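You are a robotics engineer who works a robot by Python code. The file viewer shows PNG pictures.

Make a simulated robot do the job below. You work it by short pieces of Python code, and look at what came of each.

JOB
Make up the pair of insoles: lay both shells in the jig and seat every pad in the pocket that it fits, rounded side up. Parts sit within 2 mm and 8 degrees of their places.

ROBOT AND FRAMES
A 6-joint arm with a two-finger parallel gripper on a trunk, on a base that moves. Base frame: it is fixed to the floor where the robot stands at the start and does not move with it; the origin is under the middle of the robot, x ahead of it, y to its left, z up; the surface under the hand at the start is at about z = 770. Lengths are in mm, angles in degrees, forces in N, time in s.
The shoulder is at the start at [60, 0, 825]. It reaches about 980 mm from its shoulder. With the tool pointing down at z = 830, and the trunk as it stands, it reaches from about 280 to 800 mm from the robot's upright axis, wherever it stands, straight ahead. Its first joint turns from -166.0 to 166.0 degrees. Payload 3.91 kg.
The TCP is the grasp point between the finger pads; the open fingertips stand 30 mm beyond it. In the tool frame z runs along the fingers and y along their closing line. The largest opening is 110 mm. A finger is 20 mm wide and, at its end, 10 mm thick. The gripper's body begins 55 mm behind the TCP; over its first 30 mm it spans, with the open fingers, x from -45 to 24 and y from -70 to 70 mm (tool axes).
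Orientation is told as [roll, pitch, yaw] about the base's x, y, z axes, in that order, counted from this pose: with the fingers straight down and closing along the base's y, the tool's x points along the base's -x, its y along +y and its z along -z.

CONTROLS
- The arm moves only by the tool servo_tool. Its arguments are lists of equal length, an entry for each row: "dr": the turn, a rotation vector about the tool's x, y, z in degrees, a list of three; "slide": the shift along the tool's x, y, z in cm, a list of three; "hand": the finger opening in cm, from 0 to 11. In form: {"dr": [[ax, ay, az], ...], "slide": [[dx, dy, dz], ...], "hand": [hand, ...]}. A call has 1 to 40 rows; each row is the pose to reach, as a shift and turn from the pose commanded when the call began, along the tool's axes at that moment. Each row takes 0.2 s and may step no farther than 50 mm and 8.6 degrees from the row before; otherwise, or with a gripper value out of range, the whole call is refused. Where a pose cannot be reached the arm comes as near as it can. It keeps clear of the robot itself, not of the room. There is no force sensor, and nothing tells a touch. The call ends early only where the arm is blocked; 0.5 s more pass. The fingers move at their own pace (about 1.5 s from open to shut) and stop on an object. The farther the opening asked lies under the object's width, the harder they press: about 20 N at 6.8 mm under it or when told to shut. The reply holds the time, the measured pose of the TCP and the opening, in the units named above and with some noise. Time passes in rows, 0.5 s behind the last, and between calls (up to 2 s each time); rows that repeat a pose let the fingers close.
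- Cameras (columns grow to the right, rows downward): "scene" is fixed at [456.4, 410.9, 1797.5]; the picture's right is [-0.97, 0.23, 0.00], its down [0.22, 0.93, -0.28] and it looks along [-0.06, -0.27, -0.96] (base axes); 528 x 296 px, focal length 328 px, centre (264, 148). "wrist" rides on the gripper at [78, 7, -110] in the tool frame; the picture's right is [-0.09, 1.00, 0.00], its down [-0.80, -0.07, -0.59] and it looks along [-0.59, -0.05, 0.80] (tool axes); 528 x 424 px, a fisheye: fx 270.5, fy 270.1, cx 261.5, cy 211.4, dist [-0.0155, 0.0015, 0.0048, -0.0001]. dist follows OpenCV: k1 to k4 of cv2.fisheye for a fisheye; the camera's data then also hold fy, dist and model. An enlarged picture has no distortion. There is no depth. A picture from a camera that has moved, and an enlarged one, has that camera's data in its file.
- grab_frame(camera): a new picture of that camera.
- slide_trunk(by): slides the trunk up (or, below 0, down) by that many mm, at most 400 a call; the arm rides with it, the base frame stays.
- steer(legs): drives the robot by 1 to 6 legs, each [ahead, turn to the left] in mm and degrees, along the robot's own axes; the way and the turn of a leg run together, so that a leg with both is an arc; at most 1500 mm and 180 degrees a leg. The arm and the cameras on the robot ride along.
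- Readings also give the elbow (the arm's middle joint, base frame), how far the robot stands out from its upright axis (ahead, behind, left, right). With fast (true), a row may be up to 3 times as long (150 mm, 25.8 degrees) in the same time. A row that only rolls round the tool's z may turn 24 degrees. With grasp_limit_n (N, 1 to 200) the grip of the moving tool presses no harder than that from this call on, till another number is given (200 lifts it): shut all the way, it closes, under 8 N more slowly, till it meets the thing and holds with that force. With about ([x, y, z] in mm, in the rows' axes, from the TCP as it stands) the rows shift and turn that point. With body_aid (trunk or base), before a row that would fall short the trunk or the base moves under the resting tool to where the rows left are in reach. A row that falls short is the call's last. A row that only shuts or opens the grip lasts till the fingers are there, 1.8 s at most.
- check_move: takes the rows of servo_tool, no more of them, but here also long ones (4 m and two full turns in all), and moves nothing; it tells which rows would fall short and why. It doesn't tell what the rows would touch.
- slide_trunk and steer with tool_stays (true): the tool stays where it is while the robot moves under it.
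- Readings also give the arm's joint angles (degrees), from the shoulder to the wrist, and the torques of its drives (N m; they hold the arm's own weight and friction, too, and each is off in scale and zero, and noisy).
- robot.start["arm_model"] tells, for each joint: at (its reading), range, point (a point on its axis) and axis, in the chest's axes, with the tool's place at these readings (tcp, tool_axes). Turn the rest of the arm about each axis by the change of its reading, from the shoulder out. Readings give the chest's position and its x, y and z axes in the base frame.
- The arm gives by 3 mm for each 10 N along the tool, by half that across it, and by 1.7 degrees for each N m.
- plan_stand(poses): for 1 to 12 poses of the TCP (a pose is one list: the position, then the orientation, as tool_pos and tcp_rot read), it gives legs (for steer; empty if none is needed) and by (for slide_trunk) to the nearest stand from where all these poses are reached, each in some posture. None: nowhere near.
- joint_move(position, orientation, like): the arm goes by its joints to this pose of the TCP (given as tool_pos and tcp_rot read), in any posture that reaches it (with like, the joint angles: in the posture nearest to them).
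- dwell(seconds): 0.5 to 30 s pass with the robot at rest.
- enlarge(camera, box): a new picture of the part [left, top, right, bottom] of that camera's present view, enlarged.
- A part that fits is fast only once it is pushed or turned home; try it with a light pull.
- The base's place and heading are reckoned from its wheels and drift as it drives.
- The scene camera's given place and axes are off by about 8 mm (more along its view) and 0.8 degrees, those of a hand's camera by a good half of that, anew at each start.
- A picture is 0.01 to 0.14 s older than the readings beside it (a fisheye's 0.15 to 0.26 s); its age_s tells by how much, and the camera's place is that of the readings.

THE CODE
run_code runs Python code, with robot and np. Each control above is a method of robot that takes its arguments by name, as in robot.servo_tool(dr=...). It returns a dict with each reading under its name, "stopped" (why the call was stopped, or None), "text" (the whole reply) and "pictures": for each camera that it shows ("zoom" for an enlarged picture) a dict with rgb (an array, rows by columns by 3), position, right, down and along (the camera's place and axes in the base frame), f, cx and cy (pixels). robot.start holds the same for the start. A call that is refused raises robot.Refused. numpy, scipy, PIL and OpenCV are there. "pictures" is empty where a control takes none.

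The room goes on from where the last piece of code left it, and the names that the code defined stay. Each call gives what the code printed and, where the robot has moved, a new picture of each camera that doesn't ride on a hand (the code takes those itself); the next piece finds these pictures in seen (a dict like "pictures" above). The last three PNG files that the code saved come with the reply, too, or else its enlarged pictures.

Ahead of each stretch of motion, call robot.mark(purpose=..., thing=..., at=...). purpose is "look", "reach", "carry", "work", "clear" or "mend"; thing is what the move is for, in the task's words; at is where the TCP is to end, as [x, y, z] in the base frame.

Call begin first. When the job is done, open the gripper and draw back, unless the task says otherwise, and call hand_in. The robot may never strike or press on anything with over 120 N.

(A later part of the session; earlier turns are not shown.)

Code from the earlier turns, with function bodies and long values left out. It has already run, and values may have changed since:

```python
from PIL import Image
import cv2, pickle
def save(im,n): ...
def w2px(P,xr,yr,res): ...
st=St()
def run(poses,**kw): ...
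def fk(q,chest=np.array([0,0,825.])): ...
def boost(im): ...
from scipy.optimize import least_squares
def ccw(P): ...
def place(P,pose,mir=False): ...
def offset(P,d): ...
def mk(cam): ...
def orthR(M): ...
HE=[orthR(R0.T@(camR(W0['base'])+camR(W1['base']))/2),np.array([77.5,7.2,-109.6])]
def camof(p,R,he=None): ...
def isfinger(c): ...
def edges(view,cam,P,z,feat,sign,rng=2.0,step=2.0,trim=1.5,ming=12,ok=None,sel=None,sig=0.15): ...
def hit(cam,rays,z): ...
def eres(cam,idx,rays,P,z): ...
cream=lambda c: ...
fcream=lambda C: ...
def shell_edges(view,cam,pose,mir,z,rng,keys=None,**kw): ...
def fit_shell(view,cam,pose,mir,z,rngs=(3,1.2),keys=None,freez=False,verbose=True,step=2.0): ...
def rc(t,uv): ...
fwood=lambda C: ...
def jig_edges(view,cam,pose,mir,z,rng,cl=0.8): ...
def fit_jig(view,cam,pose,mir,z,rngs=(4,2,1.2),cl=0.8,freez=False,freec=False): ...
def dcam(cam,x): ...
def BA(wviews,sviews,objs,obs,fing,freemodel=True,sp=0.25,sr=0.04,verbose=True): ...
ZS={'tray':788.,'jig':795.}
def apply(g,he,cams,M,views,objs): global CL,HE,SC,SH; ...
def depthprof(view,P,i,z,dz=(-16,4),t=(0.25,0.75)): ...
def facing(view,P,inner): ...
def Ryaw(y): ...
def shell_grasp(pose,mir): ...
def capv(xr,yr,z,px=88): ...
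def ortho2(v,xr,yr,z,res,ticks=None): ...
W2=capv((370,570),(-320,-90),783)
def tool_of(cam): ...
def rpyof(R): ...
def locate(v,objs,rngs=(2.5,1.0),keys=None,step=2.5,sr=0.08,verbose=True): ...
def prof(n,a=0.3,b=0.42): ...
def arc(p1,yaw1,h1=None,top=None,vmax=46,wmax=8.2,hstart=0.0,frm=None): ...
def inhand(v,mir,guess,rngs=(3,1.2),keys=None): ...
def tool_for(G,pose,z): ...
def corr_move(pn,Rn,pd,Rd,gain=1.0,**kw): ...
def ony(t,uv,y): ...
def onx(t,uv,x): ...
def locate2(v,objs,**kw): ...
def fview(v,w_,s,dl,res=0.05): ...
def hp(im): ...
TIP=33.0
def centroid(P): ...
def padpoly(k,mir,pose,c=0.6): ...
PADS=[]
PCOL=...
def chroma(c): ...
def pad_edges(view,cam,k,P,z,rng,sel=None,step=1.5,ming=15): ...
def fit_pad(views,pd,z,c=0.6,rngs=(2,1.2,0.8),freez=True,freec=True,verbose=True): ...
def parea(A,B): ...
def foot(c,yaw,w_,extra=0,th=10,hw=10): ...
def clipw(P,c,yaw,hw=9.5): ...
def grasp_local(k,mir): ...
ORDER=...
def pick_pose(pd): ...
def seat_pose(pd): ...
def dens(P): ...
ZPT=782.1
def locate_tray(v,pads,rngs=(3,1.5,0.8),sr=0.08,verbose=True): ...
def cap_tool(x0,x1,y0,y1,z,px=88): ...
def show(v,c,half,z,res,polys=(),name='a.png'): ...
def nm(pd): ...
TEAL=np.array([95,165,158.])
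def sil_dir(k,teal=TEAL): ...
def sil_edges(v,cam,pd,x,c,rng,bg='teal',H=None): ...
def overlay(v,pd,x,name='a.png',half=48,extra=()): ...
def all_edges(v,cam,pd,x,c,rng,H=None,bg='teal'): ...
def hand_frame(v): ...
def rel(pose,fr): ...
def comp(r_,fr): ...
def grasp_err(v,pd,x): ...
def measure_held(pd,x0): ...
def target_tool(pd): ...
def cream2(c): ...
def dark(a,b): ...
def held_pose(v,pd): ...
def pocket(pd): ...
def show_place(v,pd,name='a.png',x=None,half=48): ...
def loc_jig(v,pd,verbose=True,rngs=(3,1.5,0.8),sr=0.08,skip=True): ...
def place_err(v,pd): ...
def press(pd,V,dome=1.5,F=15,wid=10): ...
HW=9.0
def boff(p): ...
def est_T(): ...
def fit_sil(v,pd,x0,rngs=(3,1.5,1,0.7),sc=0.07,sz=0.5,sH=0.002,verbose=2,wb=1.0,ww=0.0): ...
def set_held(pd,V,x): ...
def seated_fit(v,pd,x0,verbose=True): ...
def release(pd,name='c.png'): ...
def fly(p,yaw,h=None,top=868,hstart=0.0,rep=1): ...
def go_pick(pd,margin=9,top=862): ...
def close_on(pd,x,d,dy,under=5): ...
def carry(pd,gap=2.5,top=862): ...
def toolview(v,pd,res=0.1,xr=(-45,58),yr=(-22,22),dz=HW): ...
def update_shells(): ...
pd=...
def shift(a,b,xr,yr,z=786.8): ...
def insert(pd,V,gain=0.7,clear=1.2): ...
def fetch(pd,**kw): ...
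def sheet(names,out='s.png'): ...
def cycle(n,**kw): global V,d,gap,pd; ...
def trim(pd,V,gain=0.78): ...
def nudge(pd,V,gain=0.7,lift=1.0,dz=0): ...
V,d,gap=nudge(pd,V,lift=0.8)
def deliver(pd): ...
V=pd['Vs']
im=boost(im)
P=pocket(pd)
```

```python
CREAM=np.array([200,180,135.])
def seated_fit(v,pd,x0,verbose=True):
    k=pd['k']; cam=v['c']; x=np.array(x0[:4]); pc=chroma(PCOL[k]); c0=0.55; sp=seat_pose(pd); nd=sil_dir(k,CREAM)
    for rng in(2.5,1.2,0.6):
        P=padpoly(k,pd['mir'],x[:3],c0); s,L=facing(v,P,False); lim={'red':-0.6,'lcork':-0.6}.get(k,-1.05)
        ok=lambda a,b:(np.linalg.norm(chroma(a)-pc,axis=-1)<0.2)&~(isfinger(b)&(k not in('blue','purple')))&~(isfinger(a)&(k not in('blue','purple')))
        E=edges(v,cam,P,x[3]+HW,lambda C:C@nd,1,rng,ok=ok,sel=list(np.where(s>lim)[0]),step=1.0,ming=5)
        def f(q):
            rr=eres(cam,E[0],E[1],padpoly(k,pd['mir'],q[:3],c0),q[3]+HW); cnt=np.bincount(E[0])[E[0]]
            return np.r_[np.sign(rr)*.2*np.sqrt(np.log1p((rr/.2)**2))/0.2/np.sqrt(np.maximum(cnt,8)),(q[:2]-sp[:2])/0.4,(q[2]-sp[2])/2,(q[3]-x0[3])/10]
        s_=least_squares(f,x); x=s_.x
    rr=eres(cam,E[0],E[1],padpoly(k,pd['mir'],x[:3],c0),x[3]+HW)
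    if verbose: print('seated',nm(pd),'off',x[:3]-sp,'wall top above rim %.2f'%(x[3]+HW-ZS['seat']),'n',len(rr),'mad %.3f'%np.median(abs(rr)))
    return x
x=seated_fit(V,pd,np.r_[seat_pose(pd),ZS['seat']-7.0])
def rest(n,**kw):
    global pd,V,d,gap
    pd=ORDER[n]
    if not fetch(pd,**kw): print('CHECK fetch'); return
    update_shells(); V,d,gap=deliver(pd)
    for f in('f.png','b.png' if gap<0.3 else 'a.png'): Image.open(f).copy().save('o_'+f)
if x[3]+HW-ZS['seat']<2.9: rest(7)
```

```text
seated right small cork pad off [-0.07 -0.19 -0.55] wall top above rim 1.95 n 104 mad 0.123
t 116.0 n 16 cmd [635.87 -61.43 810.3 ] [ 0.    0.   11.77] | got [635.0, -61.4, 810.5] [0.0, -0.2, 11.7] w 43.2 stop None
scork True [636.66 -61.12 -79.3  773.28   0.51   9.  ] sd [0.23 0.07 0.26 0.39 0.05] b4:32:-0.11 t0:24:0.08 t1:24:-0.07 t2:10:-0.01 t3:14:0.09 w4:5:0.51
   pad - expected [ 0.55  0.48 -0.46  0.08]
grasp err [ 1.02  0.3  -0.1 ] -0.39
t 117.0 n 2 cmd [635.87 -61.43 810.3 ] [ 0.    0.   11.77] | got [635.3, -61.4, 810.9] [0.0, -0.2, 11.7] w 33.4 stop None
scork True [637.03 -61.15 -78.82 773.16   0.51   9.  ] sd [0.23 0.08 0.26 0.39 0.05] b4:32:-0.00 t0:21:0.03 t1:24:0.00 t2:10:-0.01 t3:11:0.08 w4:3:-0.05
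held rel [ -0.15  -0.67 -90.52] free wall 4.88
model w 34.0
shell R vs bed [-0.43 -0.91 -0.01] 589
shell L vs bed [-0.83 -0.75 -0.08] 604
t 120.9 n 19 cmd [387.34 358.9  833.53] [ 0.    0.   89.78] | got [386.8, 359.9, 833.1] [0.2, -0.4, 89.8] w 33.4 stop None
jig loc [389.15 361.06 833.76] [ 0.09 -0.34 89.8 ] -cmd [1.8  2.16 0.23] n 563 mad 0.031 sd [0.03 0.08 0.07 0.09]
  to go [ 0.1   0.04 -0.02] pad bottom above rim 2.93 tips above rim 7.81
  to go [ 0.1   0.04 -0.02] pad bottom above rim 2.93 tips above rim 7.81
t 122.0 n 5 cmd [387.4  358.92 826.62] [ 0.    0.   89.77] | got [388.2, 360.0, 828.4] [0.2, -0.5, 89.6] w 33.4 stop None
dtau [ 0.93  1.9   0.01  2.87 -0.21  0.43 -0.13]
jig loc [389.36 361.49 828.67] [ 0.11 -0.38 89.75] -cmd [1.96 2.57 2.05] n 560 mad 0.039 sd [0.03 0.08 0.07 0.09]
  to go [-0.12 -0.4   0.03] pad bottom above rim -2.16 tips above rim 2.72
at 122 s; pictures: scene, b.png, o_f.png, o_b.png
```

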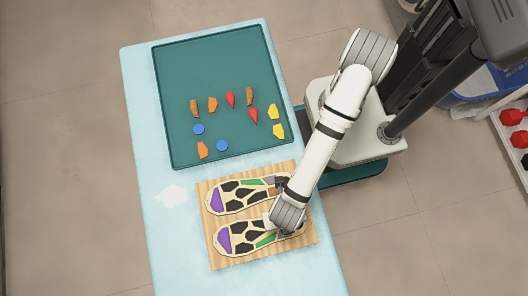

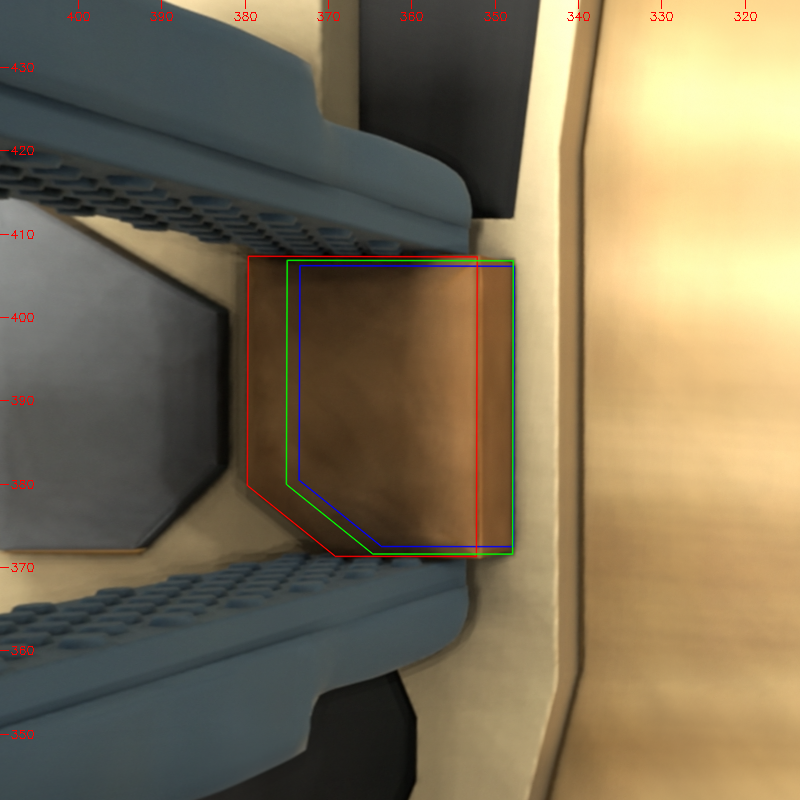

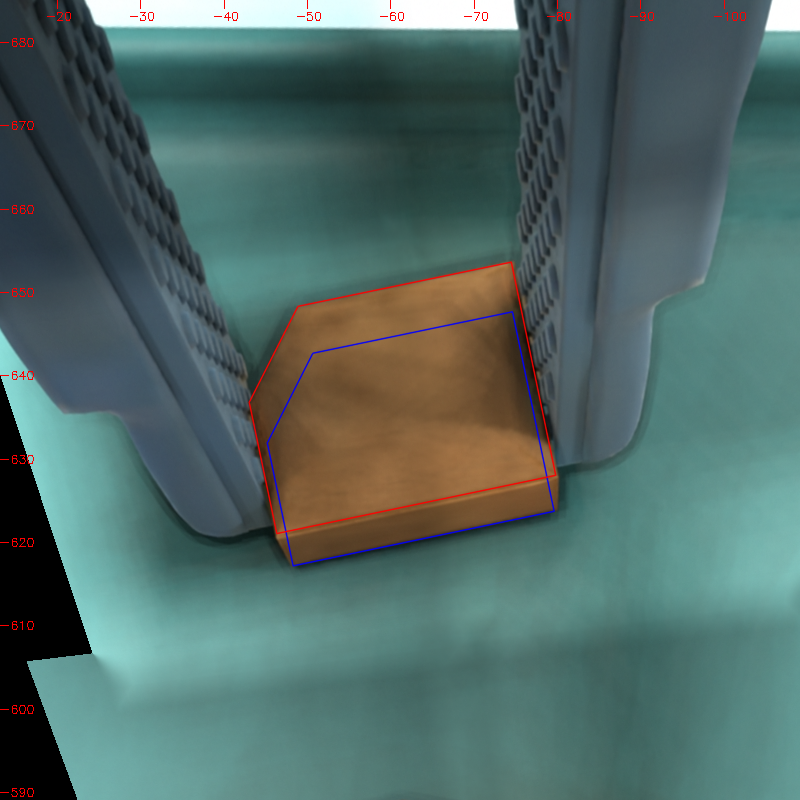

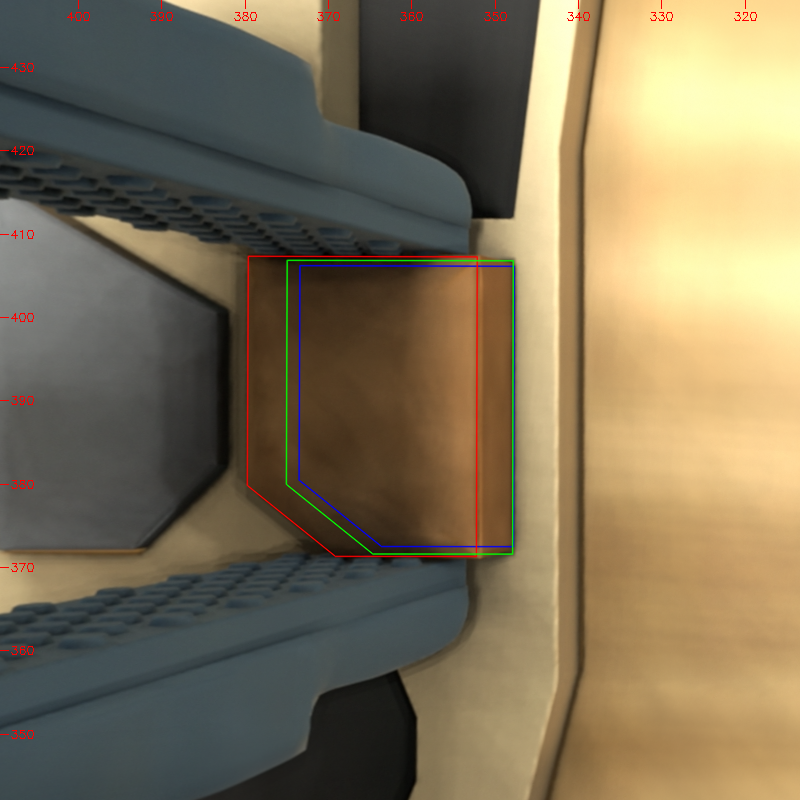

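```python
def topfit(v,cam,pd,x0,c0,bgc=None,show_=True):
    k=pd['k']; x=np.array(x0[:4],float); pc=chroma(PCOL[k]); nd=sil_dir(k,CREAM if bgc is None else bgc)
    for rng in(1.5,0.8,0.6):
        P=padpoly(k,pd['mir'],x[:3],c0); s,L=facing({'c':cam},P,False)
        ok=lambda a,b:(np.linalg.norm(chroma(a)-pc,axis=-1)<0.2)&~(isfinger(b)&(k not in('blue','purple')))
        E=edges(v,cam,P,x[3]+HW,lambda C:C@nd,1,rng,ok=ok,sel=list(np.where(s<0.02)[0]),step=1.0,ming=5)
        def f(q):
            rr=eres(cam,E[0],E[1],padpoly(k,pd['mir'],q[:3],c0),q[3]+HW); cnt=np.bincount(E[0])[E[0]]
            return np.r_[np.sign(rr)*.2*np.sqrt(np.log1p((rr/.2)**2))/0.05/np.sqrt(np.maximum(cnt,8)),(q-x0[:4])/10]
        s_=least_squares(f,x); x=s_.x
    print('  ',x-x0[:4],'sd',np.sqrt(np.diag(np.linalg.inv(s_.jac.T@s_.jac))),np.bincount(E[0])); return x
for q in ORDER[:7]:
    print(nm(q)); v=q['Vh']; 
    he_old=HE[1].copy()
    if q is ORDER[0]: HE[1]=HE[1]-[1.6,0,0]
    x0=held_pose(v,q); HE[1]=he_old; topfit(v,v['c'],q,x0,0.5,TEAL)
    v=q['Vs']; x=seated_fit(v,q,np.r_[seat_pose(q),ZS['seat']-7.2],verbose=False); x0=np.r_[x[:3],ZS['seat']-7.2]; topfit(v,v['c'],q,x0,0.5)
im=show(V,[389,361],24,ZS['seat'],0.05,name=None); save(boost(im//2+im//4),'a.png')
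```

```text
right toe pad
   [-0.04  0.61 -0.02 -0.94] sd [0.05 0.32 0.12 0.38] [71  0  0 17 17 14]
   [-0.03  1.31  0.21 -0.82] sd [0.05 0.31 0.13 0.37] [74  0  0 17 17 14]
left toe pad
   [-0.12  1.26 -0.14 -1.42] sd [0.07 0.95 0.12 1.01] [ 0  0 48 10 74]
   [ 0.09  1.16  0.1  -0.97] sd [0.07 0.9  0.11 0.98] [ 0  0 48 10 74]
right green side pad
   [0.14 0.32 0.02 0.36] sd [0.34 0.75 0.12 0.83] [57  0 50 10]
   [ 1.09  1.28  2.11 -1.48] sd [0.8  0.19 0.11 0.85] [69  0 55 10]
left green side pad
   [ 0.14 -0.52 -0.01 -0.59] sd [0.21 0.8  0.12 0.83] [54  0 50 10]
   [ 1.46  0.31  0.2  -1.95] sd [0.81 0.2  0.11 0.86] [55  0 69 10]
right grey pad
   [-2.23 -6.46  0.05 -8.6 ] sd [0.11 0.4  0.15 0.53] [12  0  0 11 29]
   [ 0.08  0.3  -0.58 -0.06] sd [0.3  0.04 0.19 0.41] [16  0  0 42 29]
left grey pad
   [ 0.12  6.24 -0.01 -8.16] sd [0.06 0.32 0.15 0.43] [14  0  0 14 29]
   [ 0.8   0.05  0.07 -1.3 ] sd [0.26 0.04 0.19 0.36] [42  0  0 16 29]
right small cork pad
   [-0.26 -0.   -0.4   0.26] sd [0.26 0.08 0.29 0.36] [ 6  0  0 12 32]
   [-0.29  0.1  -0.42  1.75] sd [0.05 0.25 0.27 0.36] [14  0  0 24 32]
at 122 s; pictures: a.png
```

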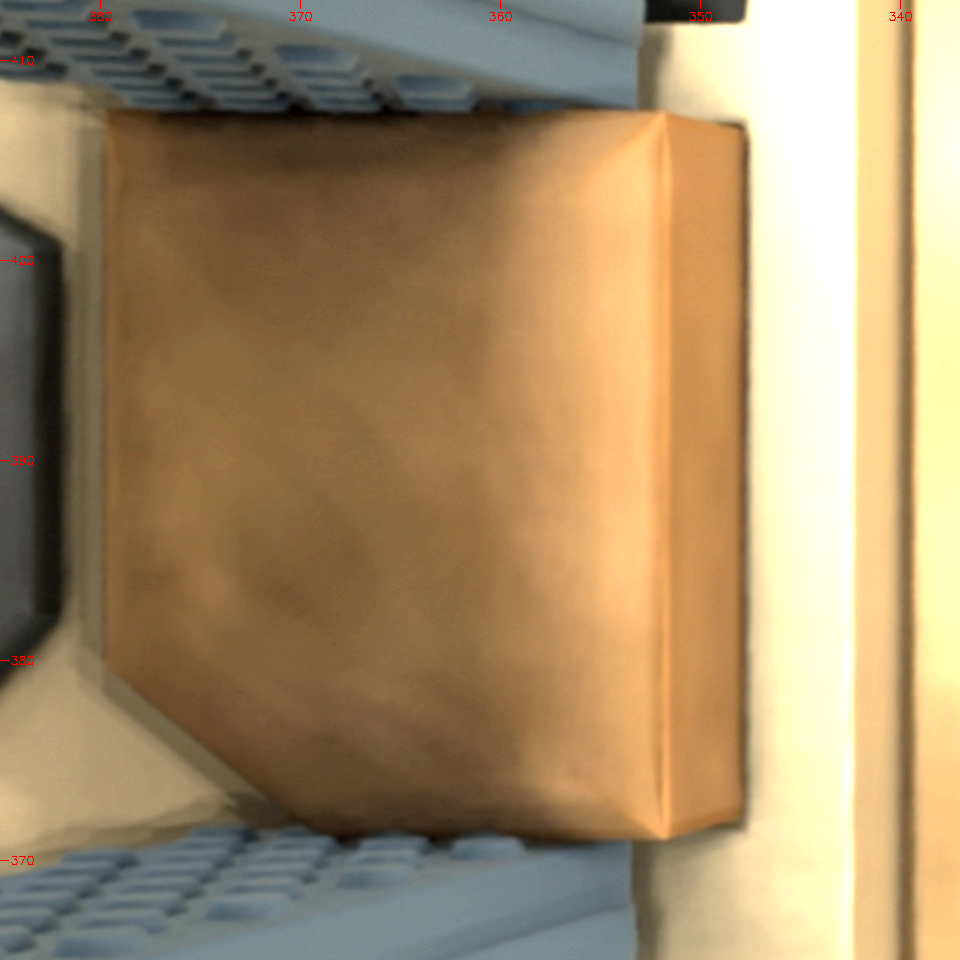

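```python
b=st.p+[0,0.5,0]
r=run([(b+[0,0,1.5],st.R,st.hand),(b,st.R,st.hand),(b,st.R,st.hand)]); print('dtau',np.array(r['joint torques'])-st.t0)
V=cap_tool(-70,80,-110,110,ZS['seat']); loc_jig(V,pd); d,gap=place_err(V,pd); show_place(V,pd,'b.png')
im=show(V,[389,361],24,ZS['seat'],0.05,name=None); save(boost(im//2+im//4),'a.png')
```

```text
t 122.7 n 3 cmd [387.4  359.42 826.62] [ 0.    0.   89.77] | got [388.1, 360.1, 828.3] [0.1, -0.5, 89.6] w 33.4 stop None
dtau [ 0.52  1.    0.17  2.05 -0.19  0.53 -0.1 ]
jig loc [389.22 361.67 828.41] [ 0.05 -0.38 89.72] -cmd [1.82 2.25 1.78] n 560 mad 0.044 sd [0.03 0.08 0.07 0.09]
  to go [ 0.02 -0.58  0.06] pad bottom above rim -2.42 tips above rim 2.46
at 123 s; pictures: scene, b.png, a.png
```

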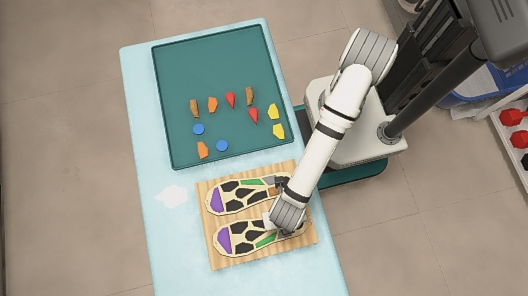

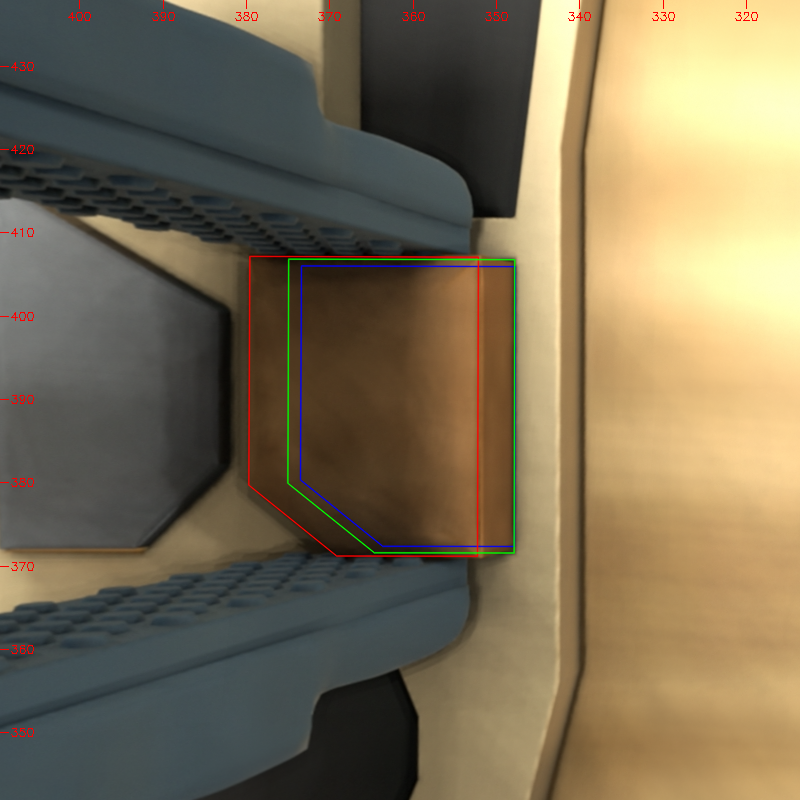

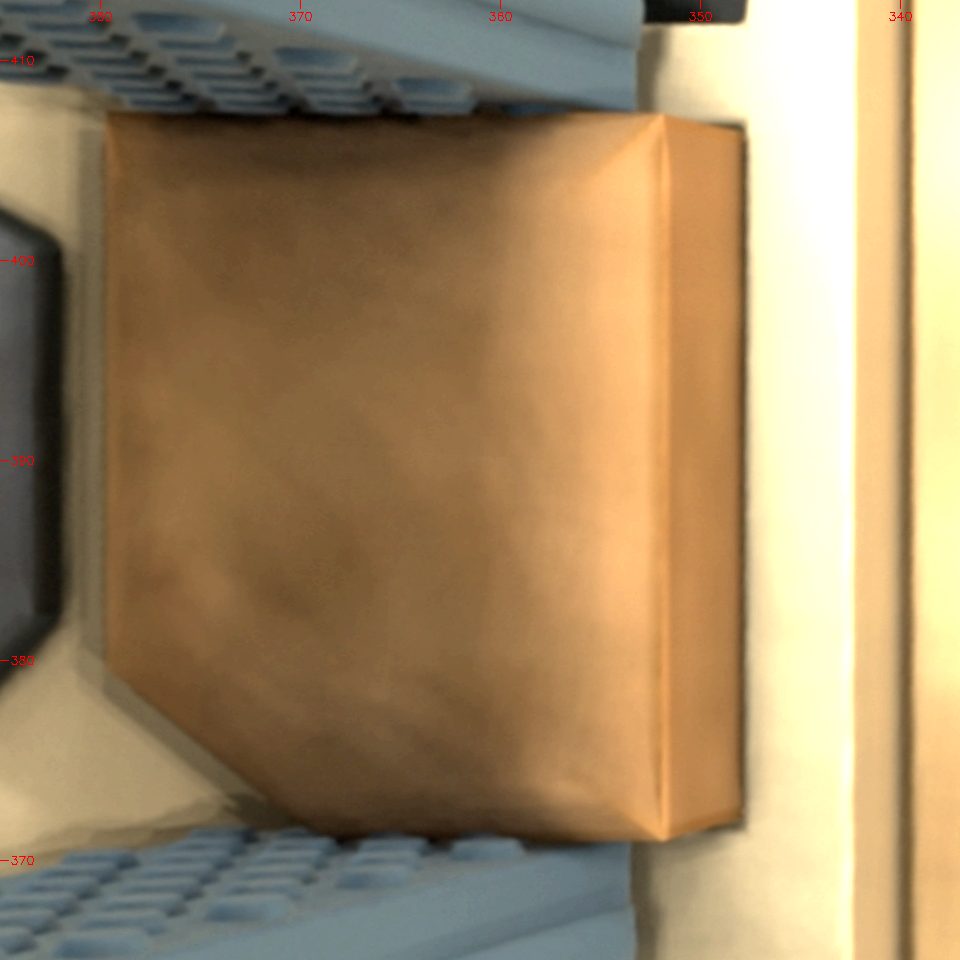

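```python
Vin=V; ok=release(pd); print(ok)
Vs=pd['Vs']; print(Vin['c'][1],Vs['c'][1])
a=show(Vin,[389,361],22,ZS['seat'],0.05,name=None); b=show(Vs,[389,361],22,ZS['seat'],0.05,name=None)
save(boost(a//2+a//4),'a.png'); save(boost(b//2+b//4),'b.png')
```

```text
t 123.7 n 2 cmd [387.4  359.42 826.62] [ 0.    0.   89.77] | got [387.7, 360.0, 827.6] [0.3, 0.0, 89.6] w 39.1 stop None
jig loc [389.16 360.97 826.95] [ 0.2   0.04 89.7 ] -cmd [1.76 1.55 0.33] n 557 mad 0.053 sd [0.03 0.08 0.07 0.09]
seated left small cork pad off [-0.17 -0.09 -0.17] wall top above rim 1.61 n 104 mad 0.051
True
[389.42 283.37 930.45] [389.6  283.43 929.57]
at 124 s; pictures: scene, c.png, a.png, b.png
```

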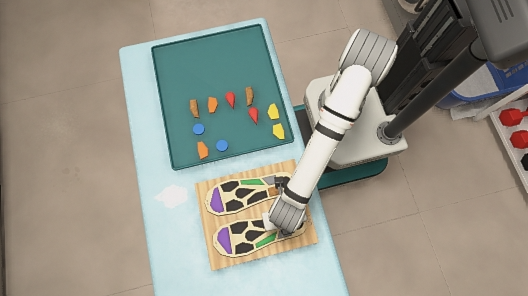

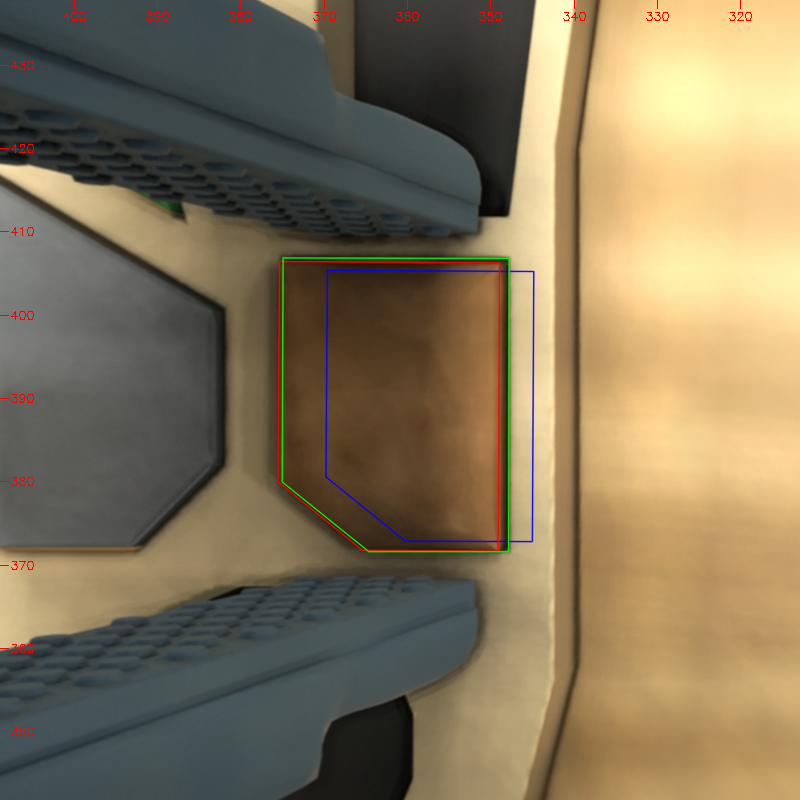

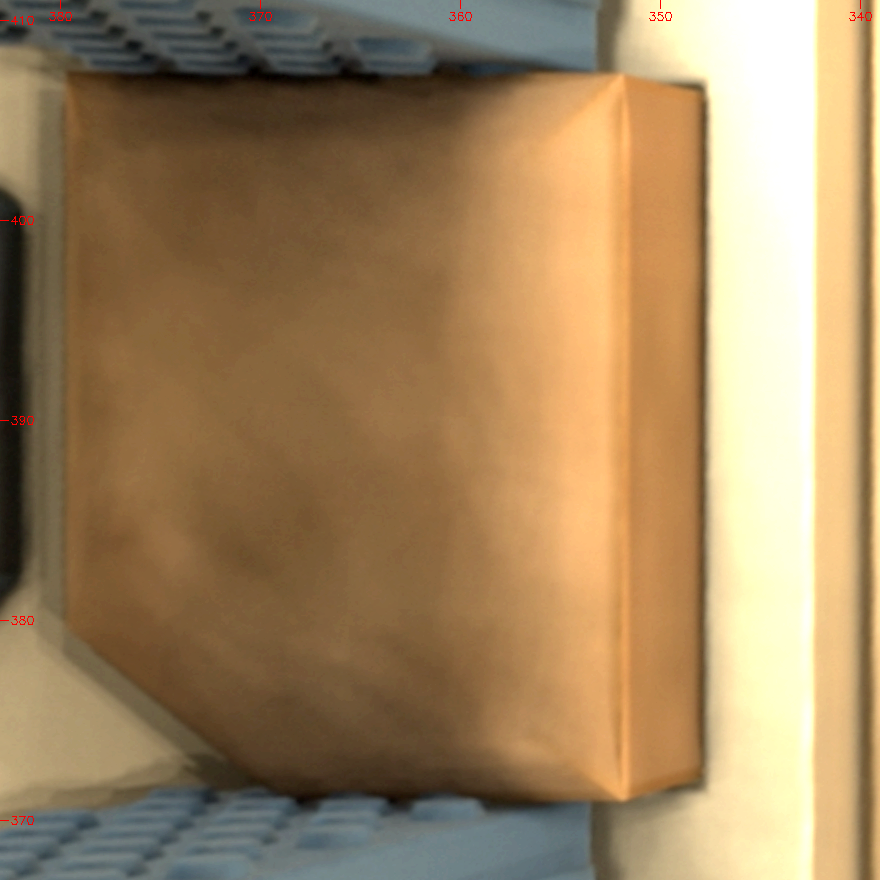

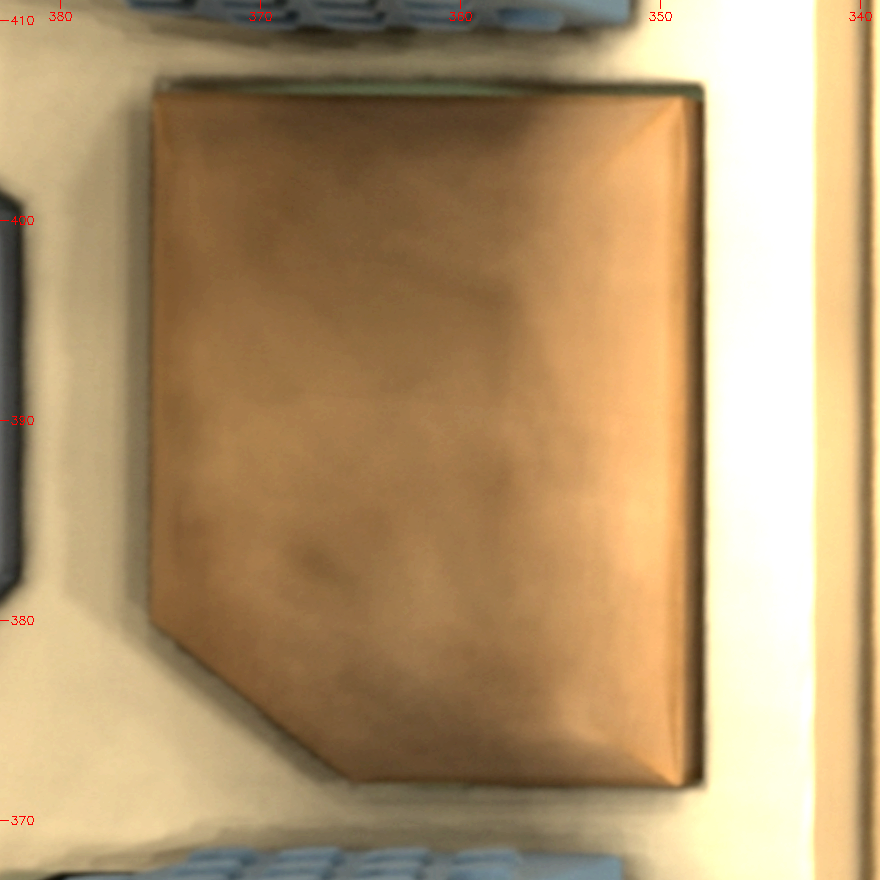

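```python
va,vb=ORDER[5]['Vs'],ORDER[7]['Vs']; print(va['c'][1],vb['c'][1])
xr,yr=(366,422),(376,414)
A=ortho2(va,xr,yr,ZS['seat'],0.06,ticks=10); B=ortho2(vb,xr,yr,ZS['seat'],0.06,ticks=10)
save(np.hstack([boost(A//2+A//4),boost(B//2+B//8)]),'a.png')
v=ORDER[7]['Vp']; print(v['c'][1],ORDER[7]['xp'])
im=show(v,[636,-61],24,782.2,0.05,name=None); save(boost(im//2+im//4),'b.png')
# very oblique look at a tray pad
v=W2; im=ortho2(v,(425,475),(-95,-20),782.2,0.08); save(im,'c.png'); print(v['c'][1])
```

```text
[315.09 394.   928.78] [389.6  283.43 929.57]
[560.65 -76.74 913.07] [636.66 -61.12 -79.3  773.28   0.51   9.  ]
[ 390.91 -154.25  930.13]
at 124 s; pictures: a.png, b.png, c.png
```

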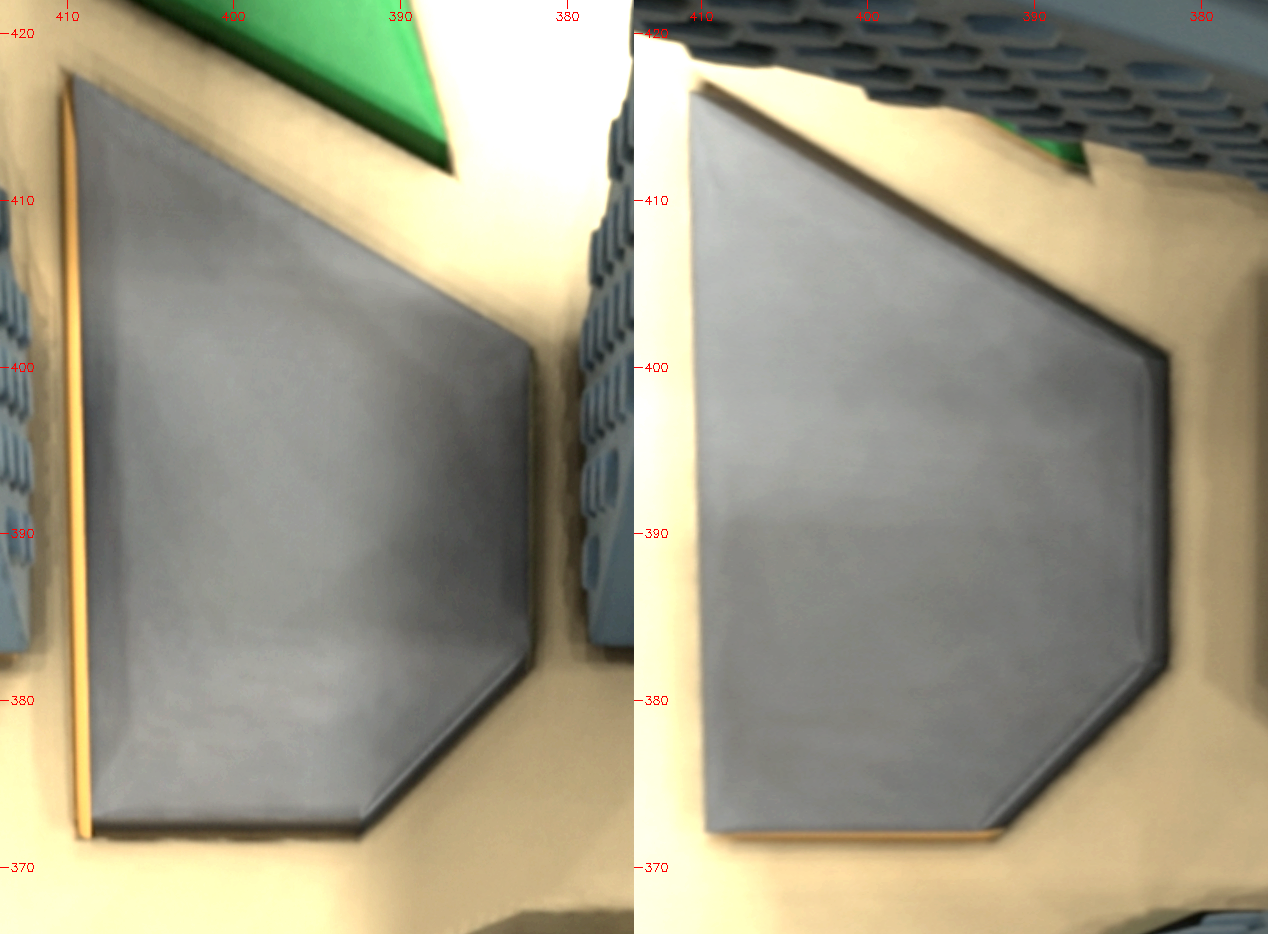

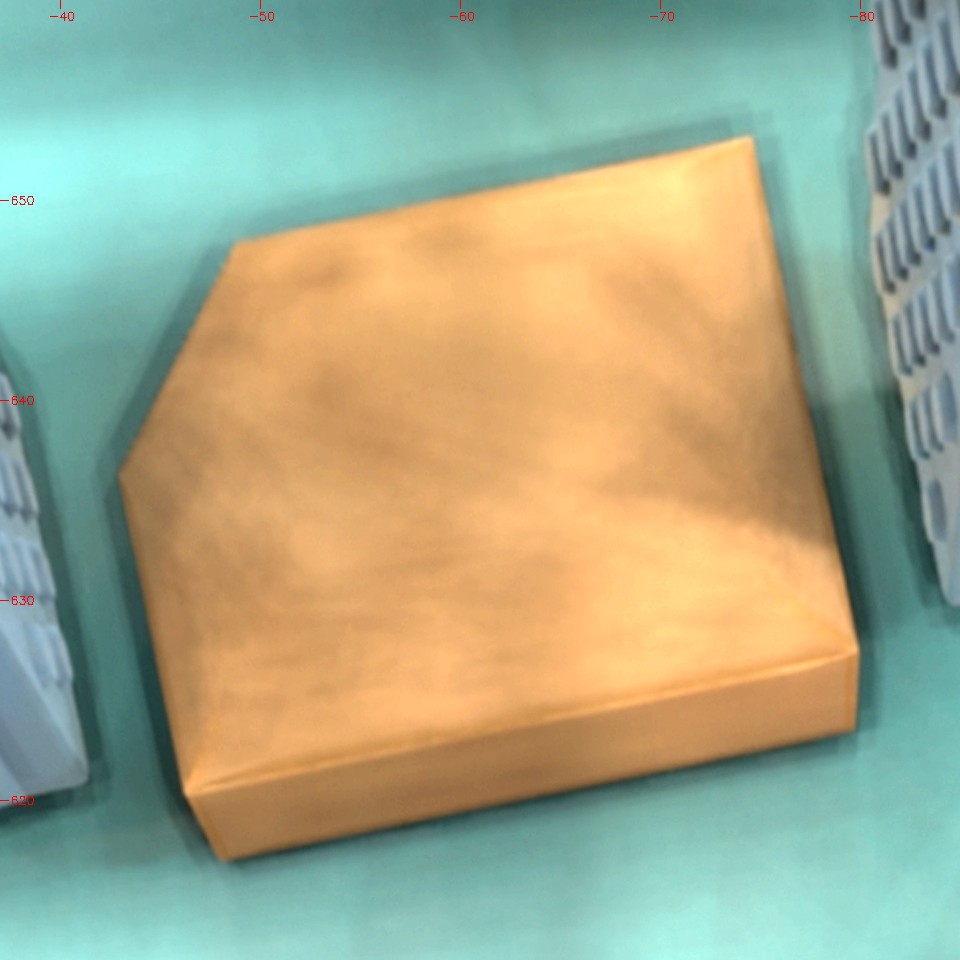

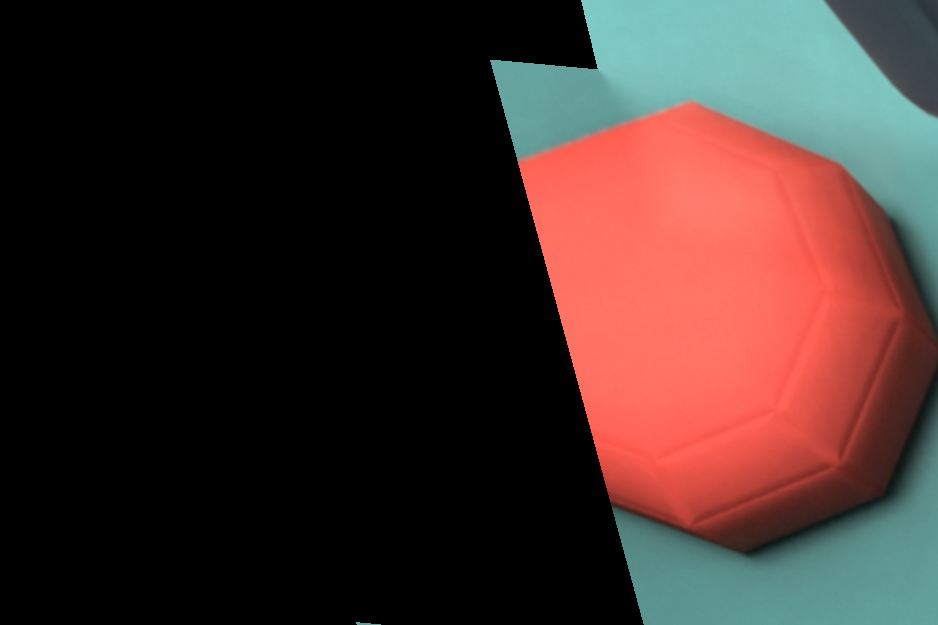

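```python
HW=8.45; ZFLOOR=773.65
for q in PADS: q['c']=0.53
for q in ORDER[1:8]:
    v=q['Vh']; x0=held_pose(v,q); 
    x=fit_sil(v,q,x0+[0,0,0,1],(1.5,1,0.7),sz=3,sc=0.03); fr,z=hand_frame(v)
    print('    d rel',rel(x[:3],fr)-q['rel'],'dz %.2f -> %.2f'%(q['dz'],z-x[3]),'cmd z - dz %.2f'%(v['cmd'][0][2]-(z-x[3])))
```

```text
purple True [ 327.55 -155.04   -1.13  773.79    0.54    8.45] sd [0.04 0.11 0.12 0.18 0.03] b0:17:0.04 b1:17:0.00 b5:13:-0.03 t2:47:-0.06 t3:10:0.02 t4:33:-0.01 w0:17:-0.38 w5:13:0.37
    d rel [-0.27  0.01 -0.08] dz 37.73 -> 36.91 cmd z - dz 773.89
green False [386.69  85.56 -99.94 774.33   0.53   8.45] sd [0.13 0.23 0.13 0.3  0.03] b1:17:-0.00 t0:69:0.01 t2:47:0.02 t3:10:-0.00 w1:22:0.02
    d rel [-0.56 -0.01 -0.  ] dz 37.43 -> 36.27 cmd z - dz 774.53
green True [639.43  84.98 -89.88 773.77   0.53   8.45] sd [0.09 0.24 0.13 0.3  0.03] b1:20:0.01 t0:49:-0.02 t2:65:-0.02 t3:10:0.00 w1:22:-0.08
    d rel [-0.35  0.01 -0.05] dz 37.23 -> 36.33 cmd z - dz 773.65
grey False [449.26  15.82 -99.96 774.5    0.53   8.45] sd [0.06 0.19 0.21 0.36 0.03] b1:12:0.01 b2:14:0.01 t0:2:-0.52 t3:29:0.00 t4:29:0.01 w1:12:0.18 w2:14:0.29
    d rel [-0.56  0.04  0.03] dz 36.91 -> 35.59 cmd z - dz 775.01
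grey True [448.64  83.82  79.78 773.34   0.53   8.45] sd [0.06 0.19 0.18 0.35 0.03] b1:14:-0.00 b2:12:0.02 t0:19:0.01 t3:2:-0.38 t4:29:0.01 w1:14:0.45 w2:12:0.36
    d rel [-0.18 -0.05 -0.02] dz 37.13 -> 36.49 cmd z - dz 773.14
scork False [327.15 -59.79 -77.65 774.55   0.53   8.45] sd [0.22 0.09 0.27 0.38 0.03] b1:7:0.02 b2:24:-0.01 t0:14:0.00 t3:19:-0.02 t4:32:-0.00 w1:5:0.03 w2:24:0.46
    d rel [-0.61 -0.05 -0.02] dz 37.01 -> 35.65 cmd z - dz 774.65
scork True [636.24 -61.4  -78.81 774.9    0.53   8.45] sd [0.21 0.08 0.25 0.37 0.03] b4:32:0.01 t0:21:0.03 t1:24:0.01 t2:10:-0.00 t3:11:0.03 w4:32:0.50
    d rel [-0.82 -0.08  0.  ] dz 37.88 -> 36.14 cmd z - dz 774.16
at 124 s; pictures: none, as the robot has not moved
```

```python
BT=np.array([1.2,0.7,-0.55]); DEPTH=4.5; BJ=np.array([1.9,2.1,-0.1])
_fs=fit_sil
def fit_held(V,pd,x0):
    if pd['k']=='blue':
        x=_fs(V,pd,x0,(3,1.5),sz=1.2,sc=0.03,verbose=0); best=None
        for dth in(-9,-4.5,0,4.5,9):
            y=_fs(V,pd,np.r_[x[:2],x0[2]+dth,x0[3]],(1.5,1,0.7),sz=1.2,sc=0.03,verbose=0)
            E=all_edges(V,V['c'],pd,y,y[4],0.7); P=padpoly('blue',pd['mir'],y[:3],y[4])
            e=np.mean(np.abs(np.concatenate([eres(V['c'],i,r_,P,y[3]+(0 if t=='b' else HW)) for i,r_,t in E if t!='w' and len(i)])))
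            if best is None or e<best[0]: best=(e,y)
        x0=np.r_[best[1][:3],x0[3]]; return _fs(V,pd,x0,(1.5,1,0.7),sz=1.2,sc=0.03)
    return _fs(V,pd,x0,sz=1.2,sc=0.03)
def go_pick(pd,margin=9,top=862):
    c,yaw,w_=pick_pose(pd); zg=ZFLOOR+HW+TIP-DEPTH; p=np.r_[c,zg]-BT
    robot.mark(purpose='reach',thing=nm(pd),at=list(p))
    r=fly(p,yaw,w_+margin,top,0.05)
    V=cap_tool(-52,58,-30,30,ZPT); x=fit_held(V,pd,np.r_[pd['pose'],ZFLOOR])
    print('   pad - expected',x[:4]-np.r_[pd['pose'],ZFLOOR]); d,dy=grasp_err(V,pd,x); pd['Vp']=V; pd['xp']=x
    return V,x,d,dy
def close_on(pd,x,d,dy,under=5):
    w_=grasp_local(pd['k'],pd['mir'])[2]; d=np.array(d); d[:2]*=(np.linalg.norm(d[:2])>1.8); d[2]*=0.7*(abs(d[2])>0.9); dy=dy if abs(dy)>1.5 else 0
    p=st.p+d; R1=Ryaw(rpyof(st.R)[2]+dy); rows=[(p,R1,st.hand)] if (d.any() or dy) else []
    r=run(rows+[(p,R1,w_-under)]*2)
    V=cap_tool(-52,58,-26,26,ZPT); x=fit_held(V,pd,np.r_[x[:3],ZFLOOR]); pd['Vh']=V; pd['in']='hand'; set_held(pd,V,x); print('model w %.1f'%w_); return V,x
def fetch(pd,**kw):
    V,x,d,dy=go_pick(pd,**kw); overlay(V,pd,x,'f.png')
    if np.linalg.norm(d)<3.5 and abs(dy)<(12 if pd['k']=='blue' else 3):
        V,x=close_on(pd,x,d,dy); overlay(V,pd,x,'f.png'); w_=grasp_local(pd['k'],pd['mir'])[2]
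        return abs(st.last['grip_width']-w_+0.7)<1.2 and 2.3<pd['dz']-TIP<5.5 and abs(x[4]-0.53)<0.15
    return False
pd=ORDER[8]; ok=fetch(pd); print(ok); update_shells()
im=show(pd['Vp'],pd['xp'][:2],26,782.2,0.06,name=None); save(boost(im//2+im//8),'a.png')
```

```text
t 126.9 n 15 cmd [573.48  11.87 811.15] [ 0.    0.   35.32] | got [573.6, 12.4, 810.3] [0.2, 0.0, 35.0] w 46.3 stop None
blue False [574.79  13.12  34.5  773.29   0.53   8.45] sd [0.12 0.09 0.8  0.24 0.03] b3:2:0.04 b4:5:-0.04 b5:5:-0.10 b6:5:-0.04 b7:5:0.03 b8:5:0.04 b9:2:0.15 t0:5:0.03 t1:5:0.04 t2:5:0.08 t11:1:0.06 t12:5:0.00 t13:5:-0.04 t14:5:-0.06 t15:5:-0.02 w4:5:0.04 w5:5:0.42 w6:5:0.49 w7:5:0.53 w8:5:0.45
   pad - expected [ 0.11  0.55 -1.37 -0.36]
grasp err [ 0.33  0.62 -0.23] -1.05
t 127.9 n 2 cmd [573.48  11.87 811.15] [ 0.    0.   35.32] | got [573.8, 12.5, 810.0] [0.2, 0.0, 35.0] w 36.9 stop None
blue False [574.84  12.85  34.74 773.57   0.53   8.45] sd [0.12 0.09 0.88 0.24 0.03] b4:5:-0.02 b5:5:-0.07 b6:5:-0.02 b7:5:0.04 b8:4:0.05 t0:5:0.06 t1:3:0.09 t11:3:0.05 t12:5:-0.01 t13:5:-0.04 t14:5:-0.06 t15:5:-0.00 w4:5:0.05 w5:5:0.42 w6:5:0.50 w7:5:0.53 w8:5:0.47
held rel [ 0.47  0.08 -0.26] free wall 3.84
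model w 37.2
True
shell R vs bed [-0.43 -0.91 -0.01] 588
shell L vs bed [-0.74 -0.84 -0.07] 603
at 128 s; pictures: scene, f.png, a.png
```

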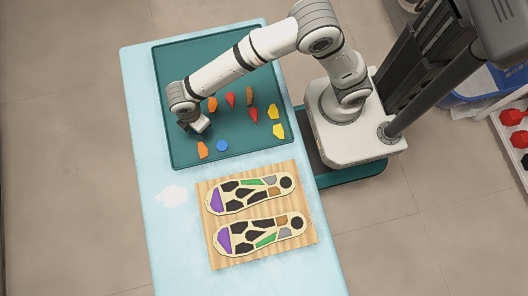

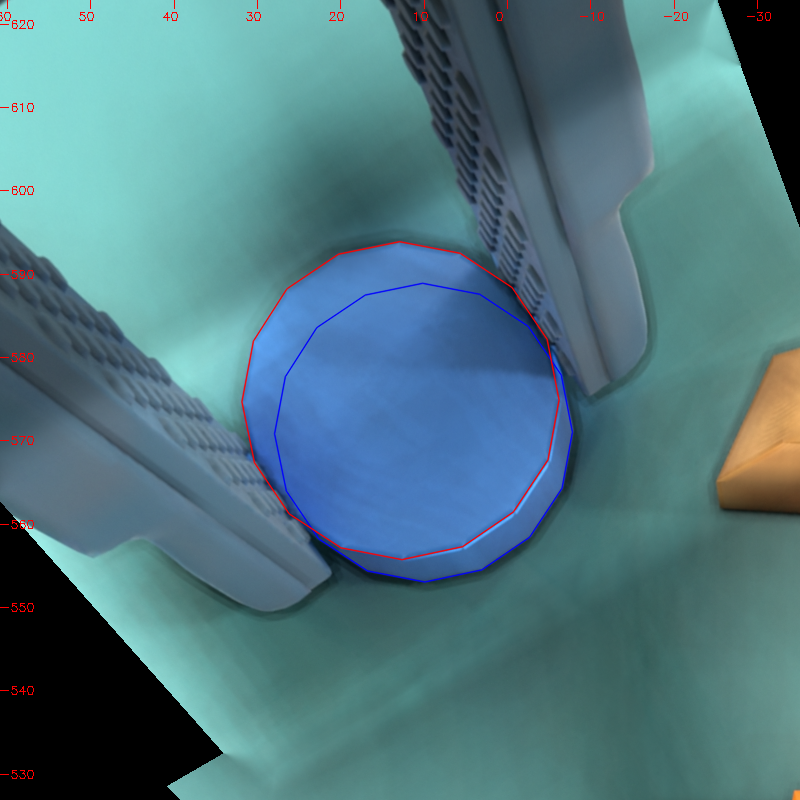

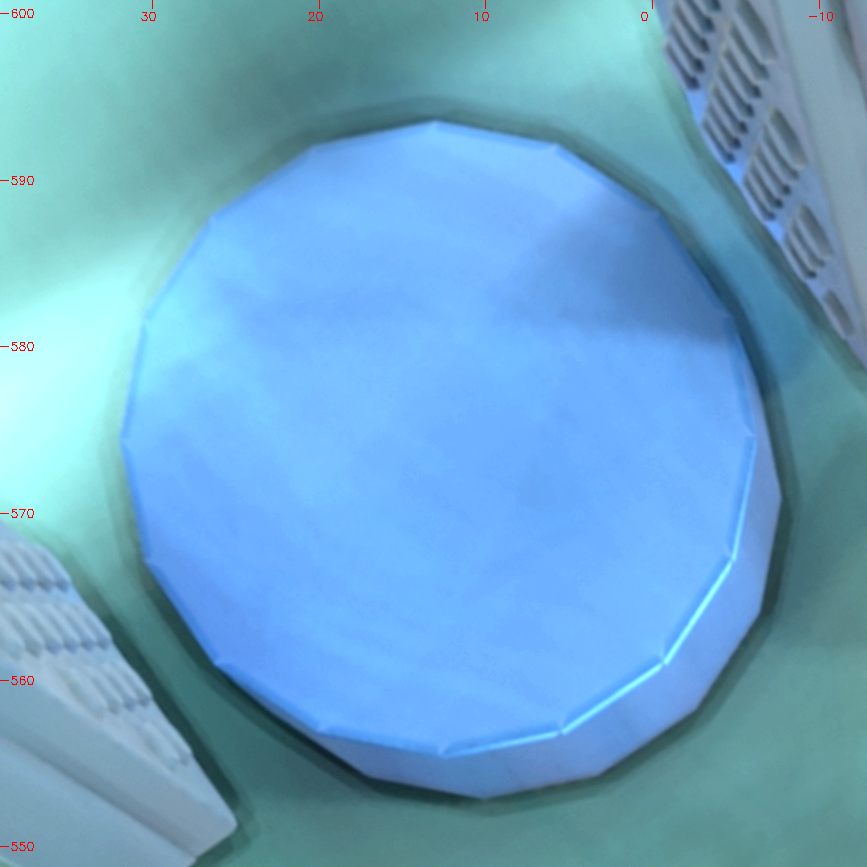

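```python
WOTHER=0.5
V,d,gap=carry(pd); loc_jig(V,pd,2)
print(V['sd'])
```

```text
t 130.8 n 14 cmd [346.07 251.73 832.39] [0.   0.   0.78] | got [346.6, 251.1, 832.9] [0.1, -0.1, 0.6] w 36.9 stop None
jig loc [348.94 253.01 832.06] [ 0.07 -0.09  0.74] -cmd [ 2.87  1.28 -0.33] n 176 mad 0.049 sd [0.08 0.16 0.15 0.18]
  to go [-0.97  0.82  0.03] pad bottom above rim 2.27 tips above rim 6.11
jig loc [348.94 253.01 832.06] [ 0.07 -0.09  0.74] -cmd [ 2.87  1.28 -0.33] n {'Rout': (22, 0.01), 'Rlcork': (25, 0.02), 'Lout': (55, 0.03), 'Lblue': (48, -0.0), 'Llcork': (26, -0.13)} mad 0.049 sd [0.08 0.16 0.15 0.18]
[0.08 0.16 0.15 0.18]
at 131 s; pictures: scene, a.png
```

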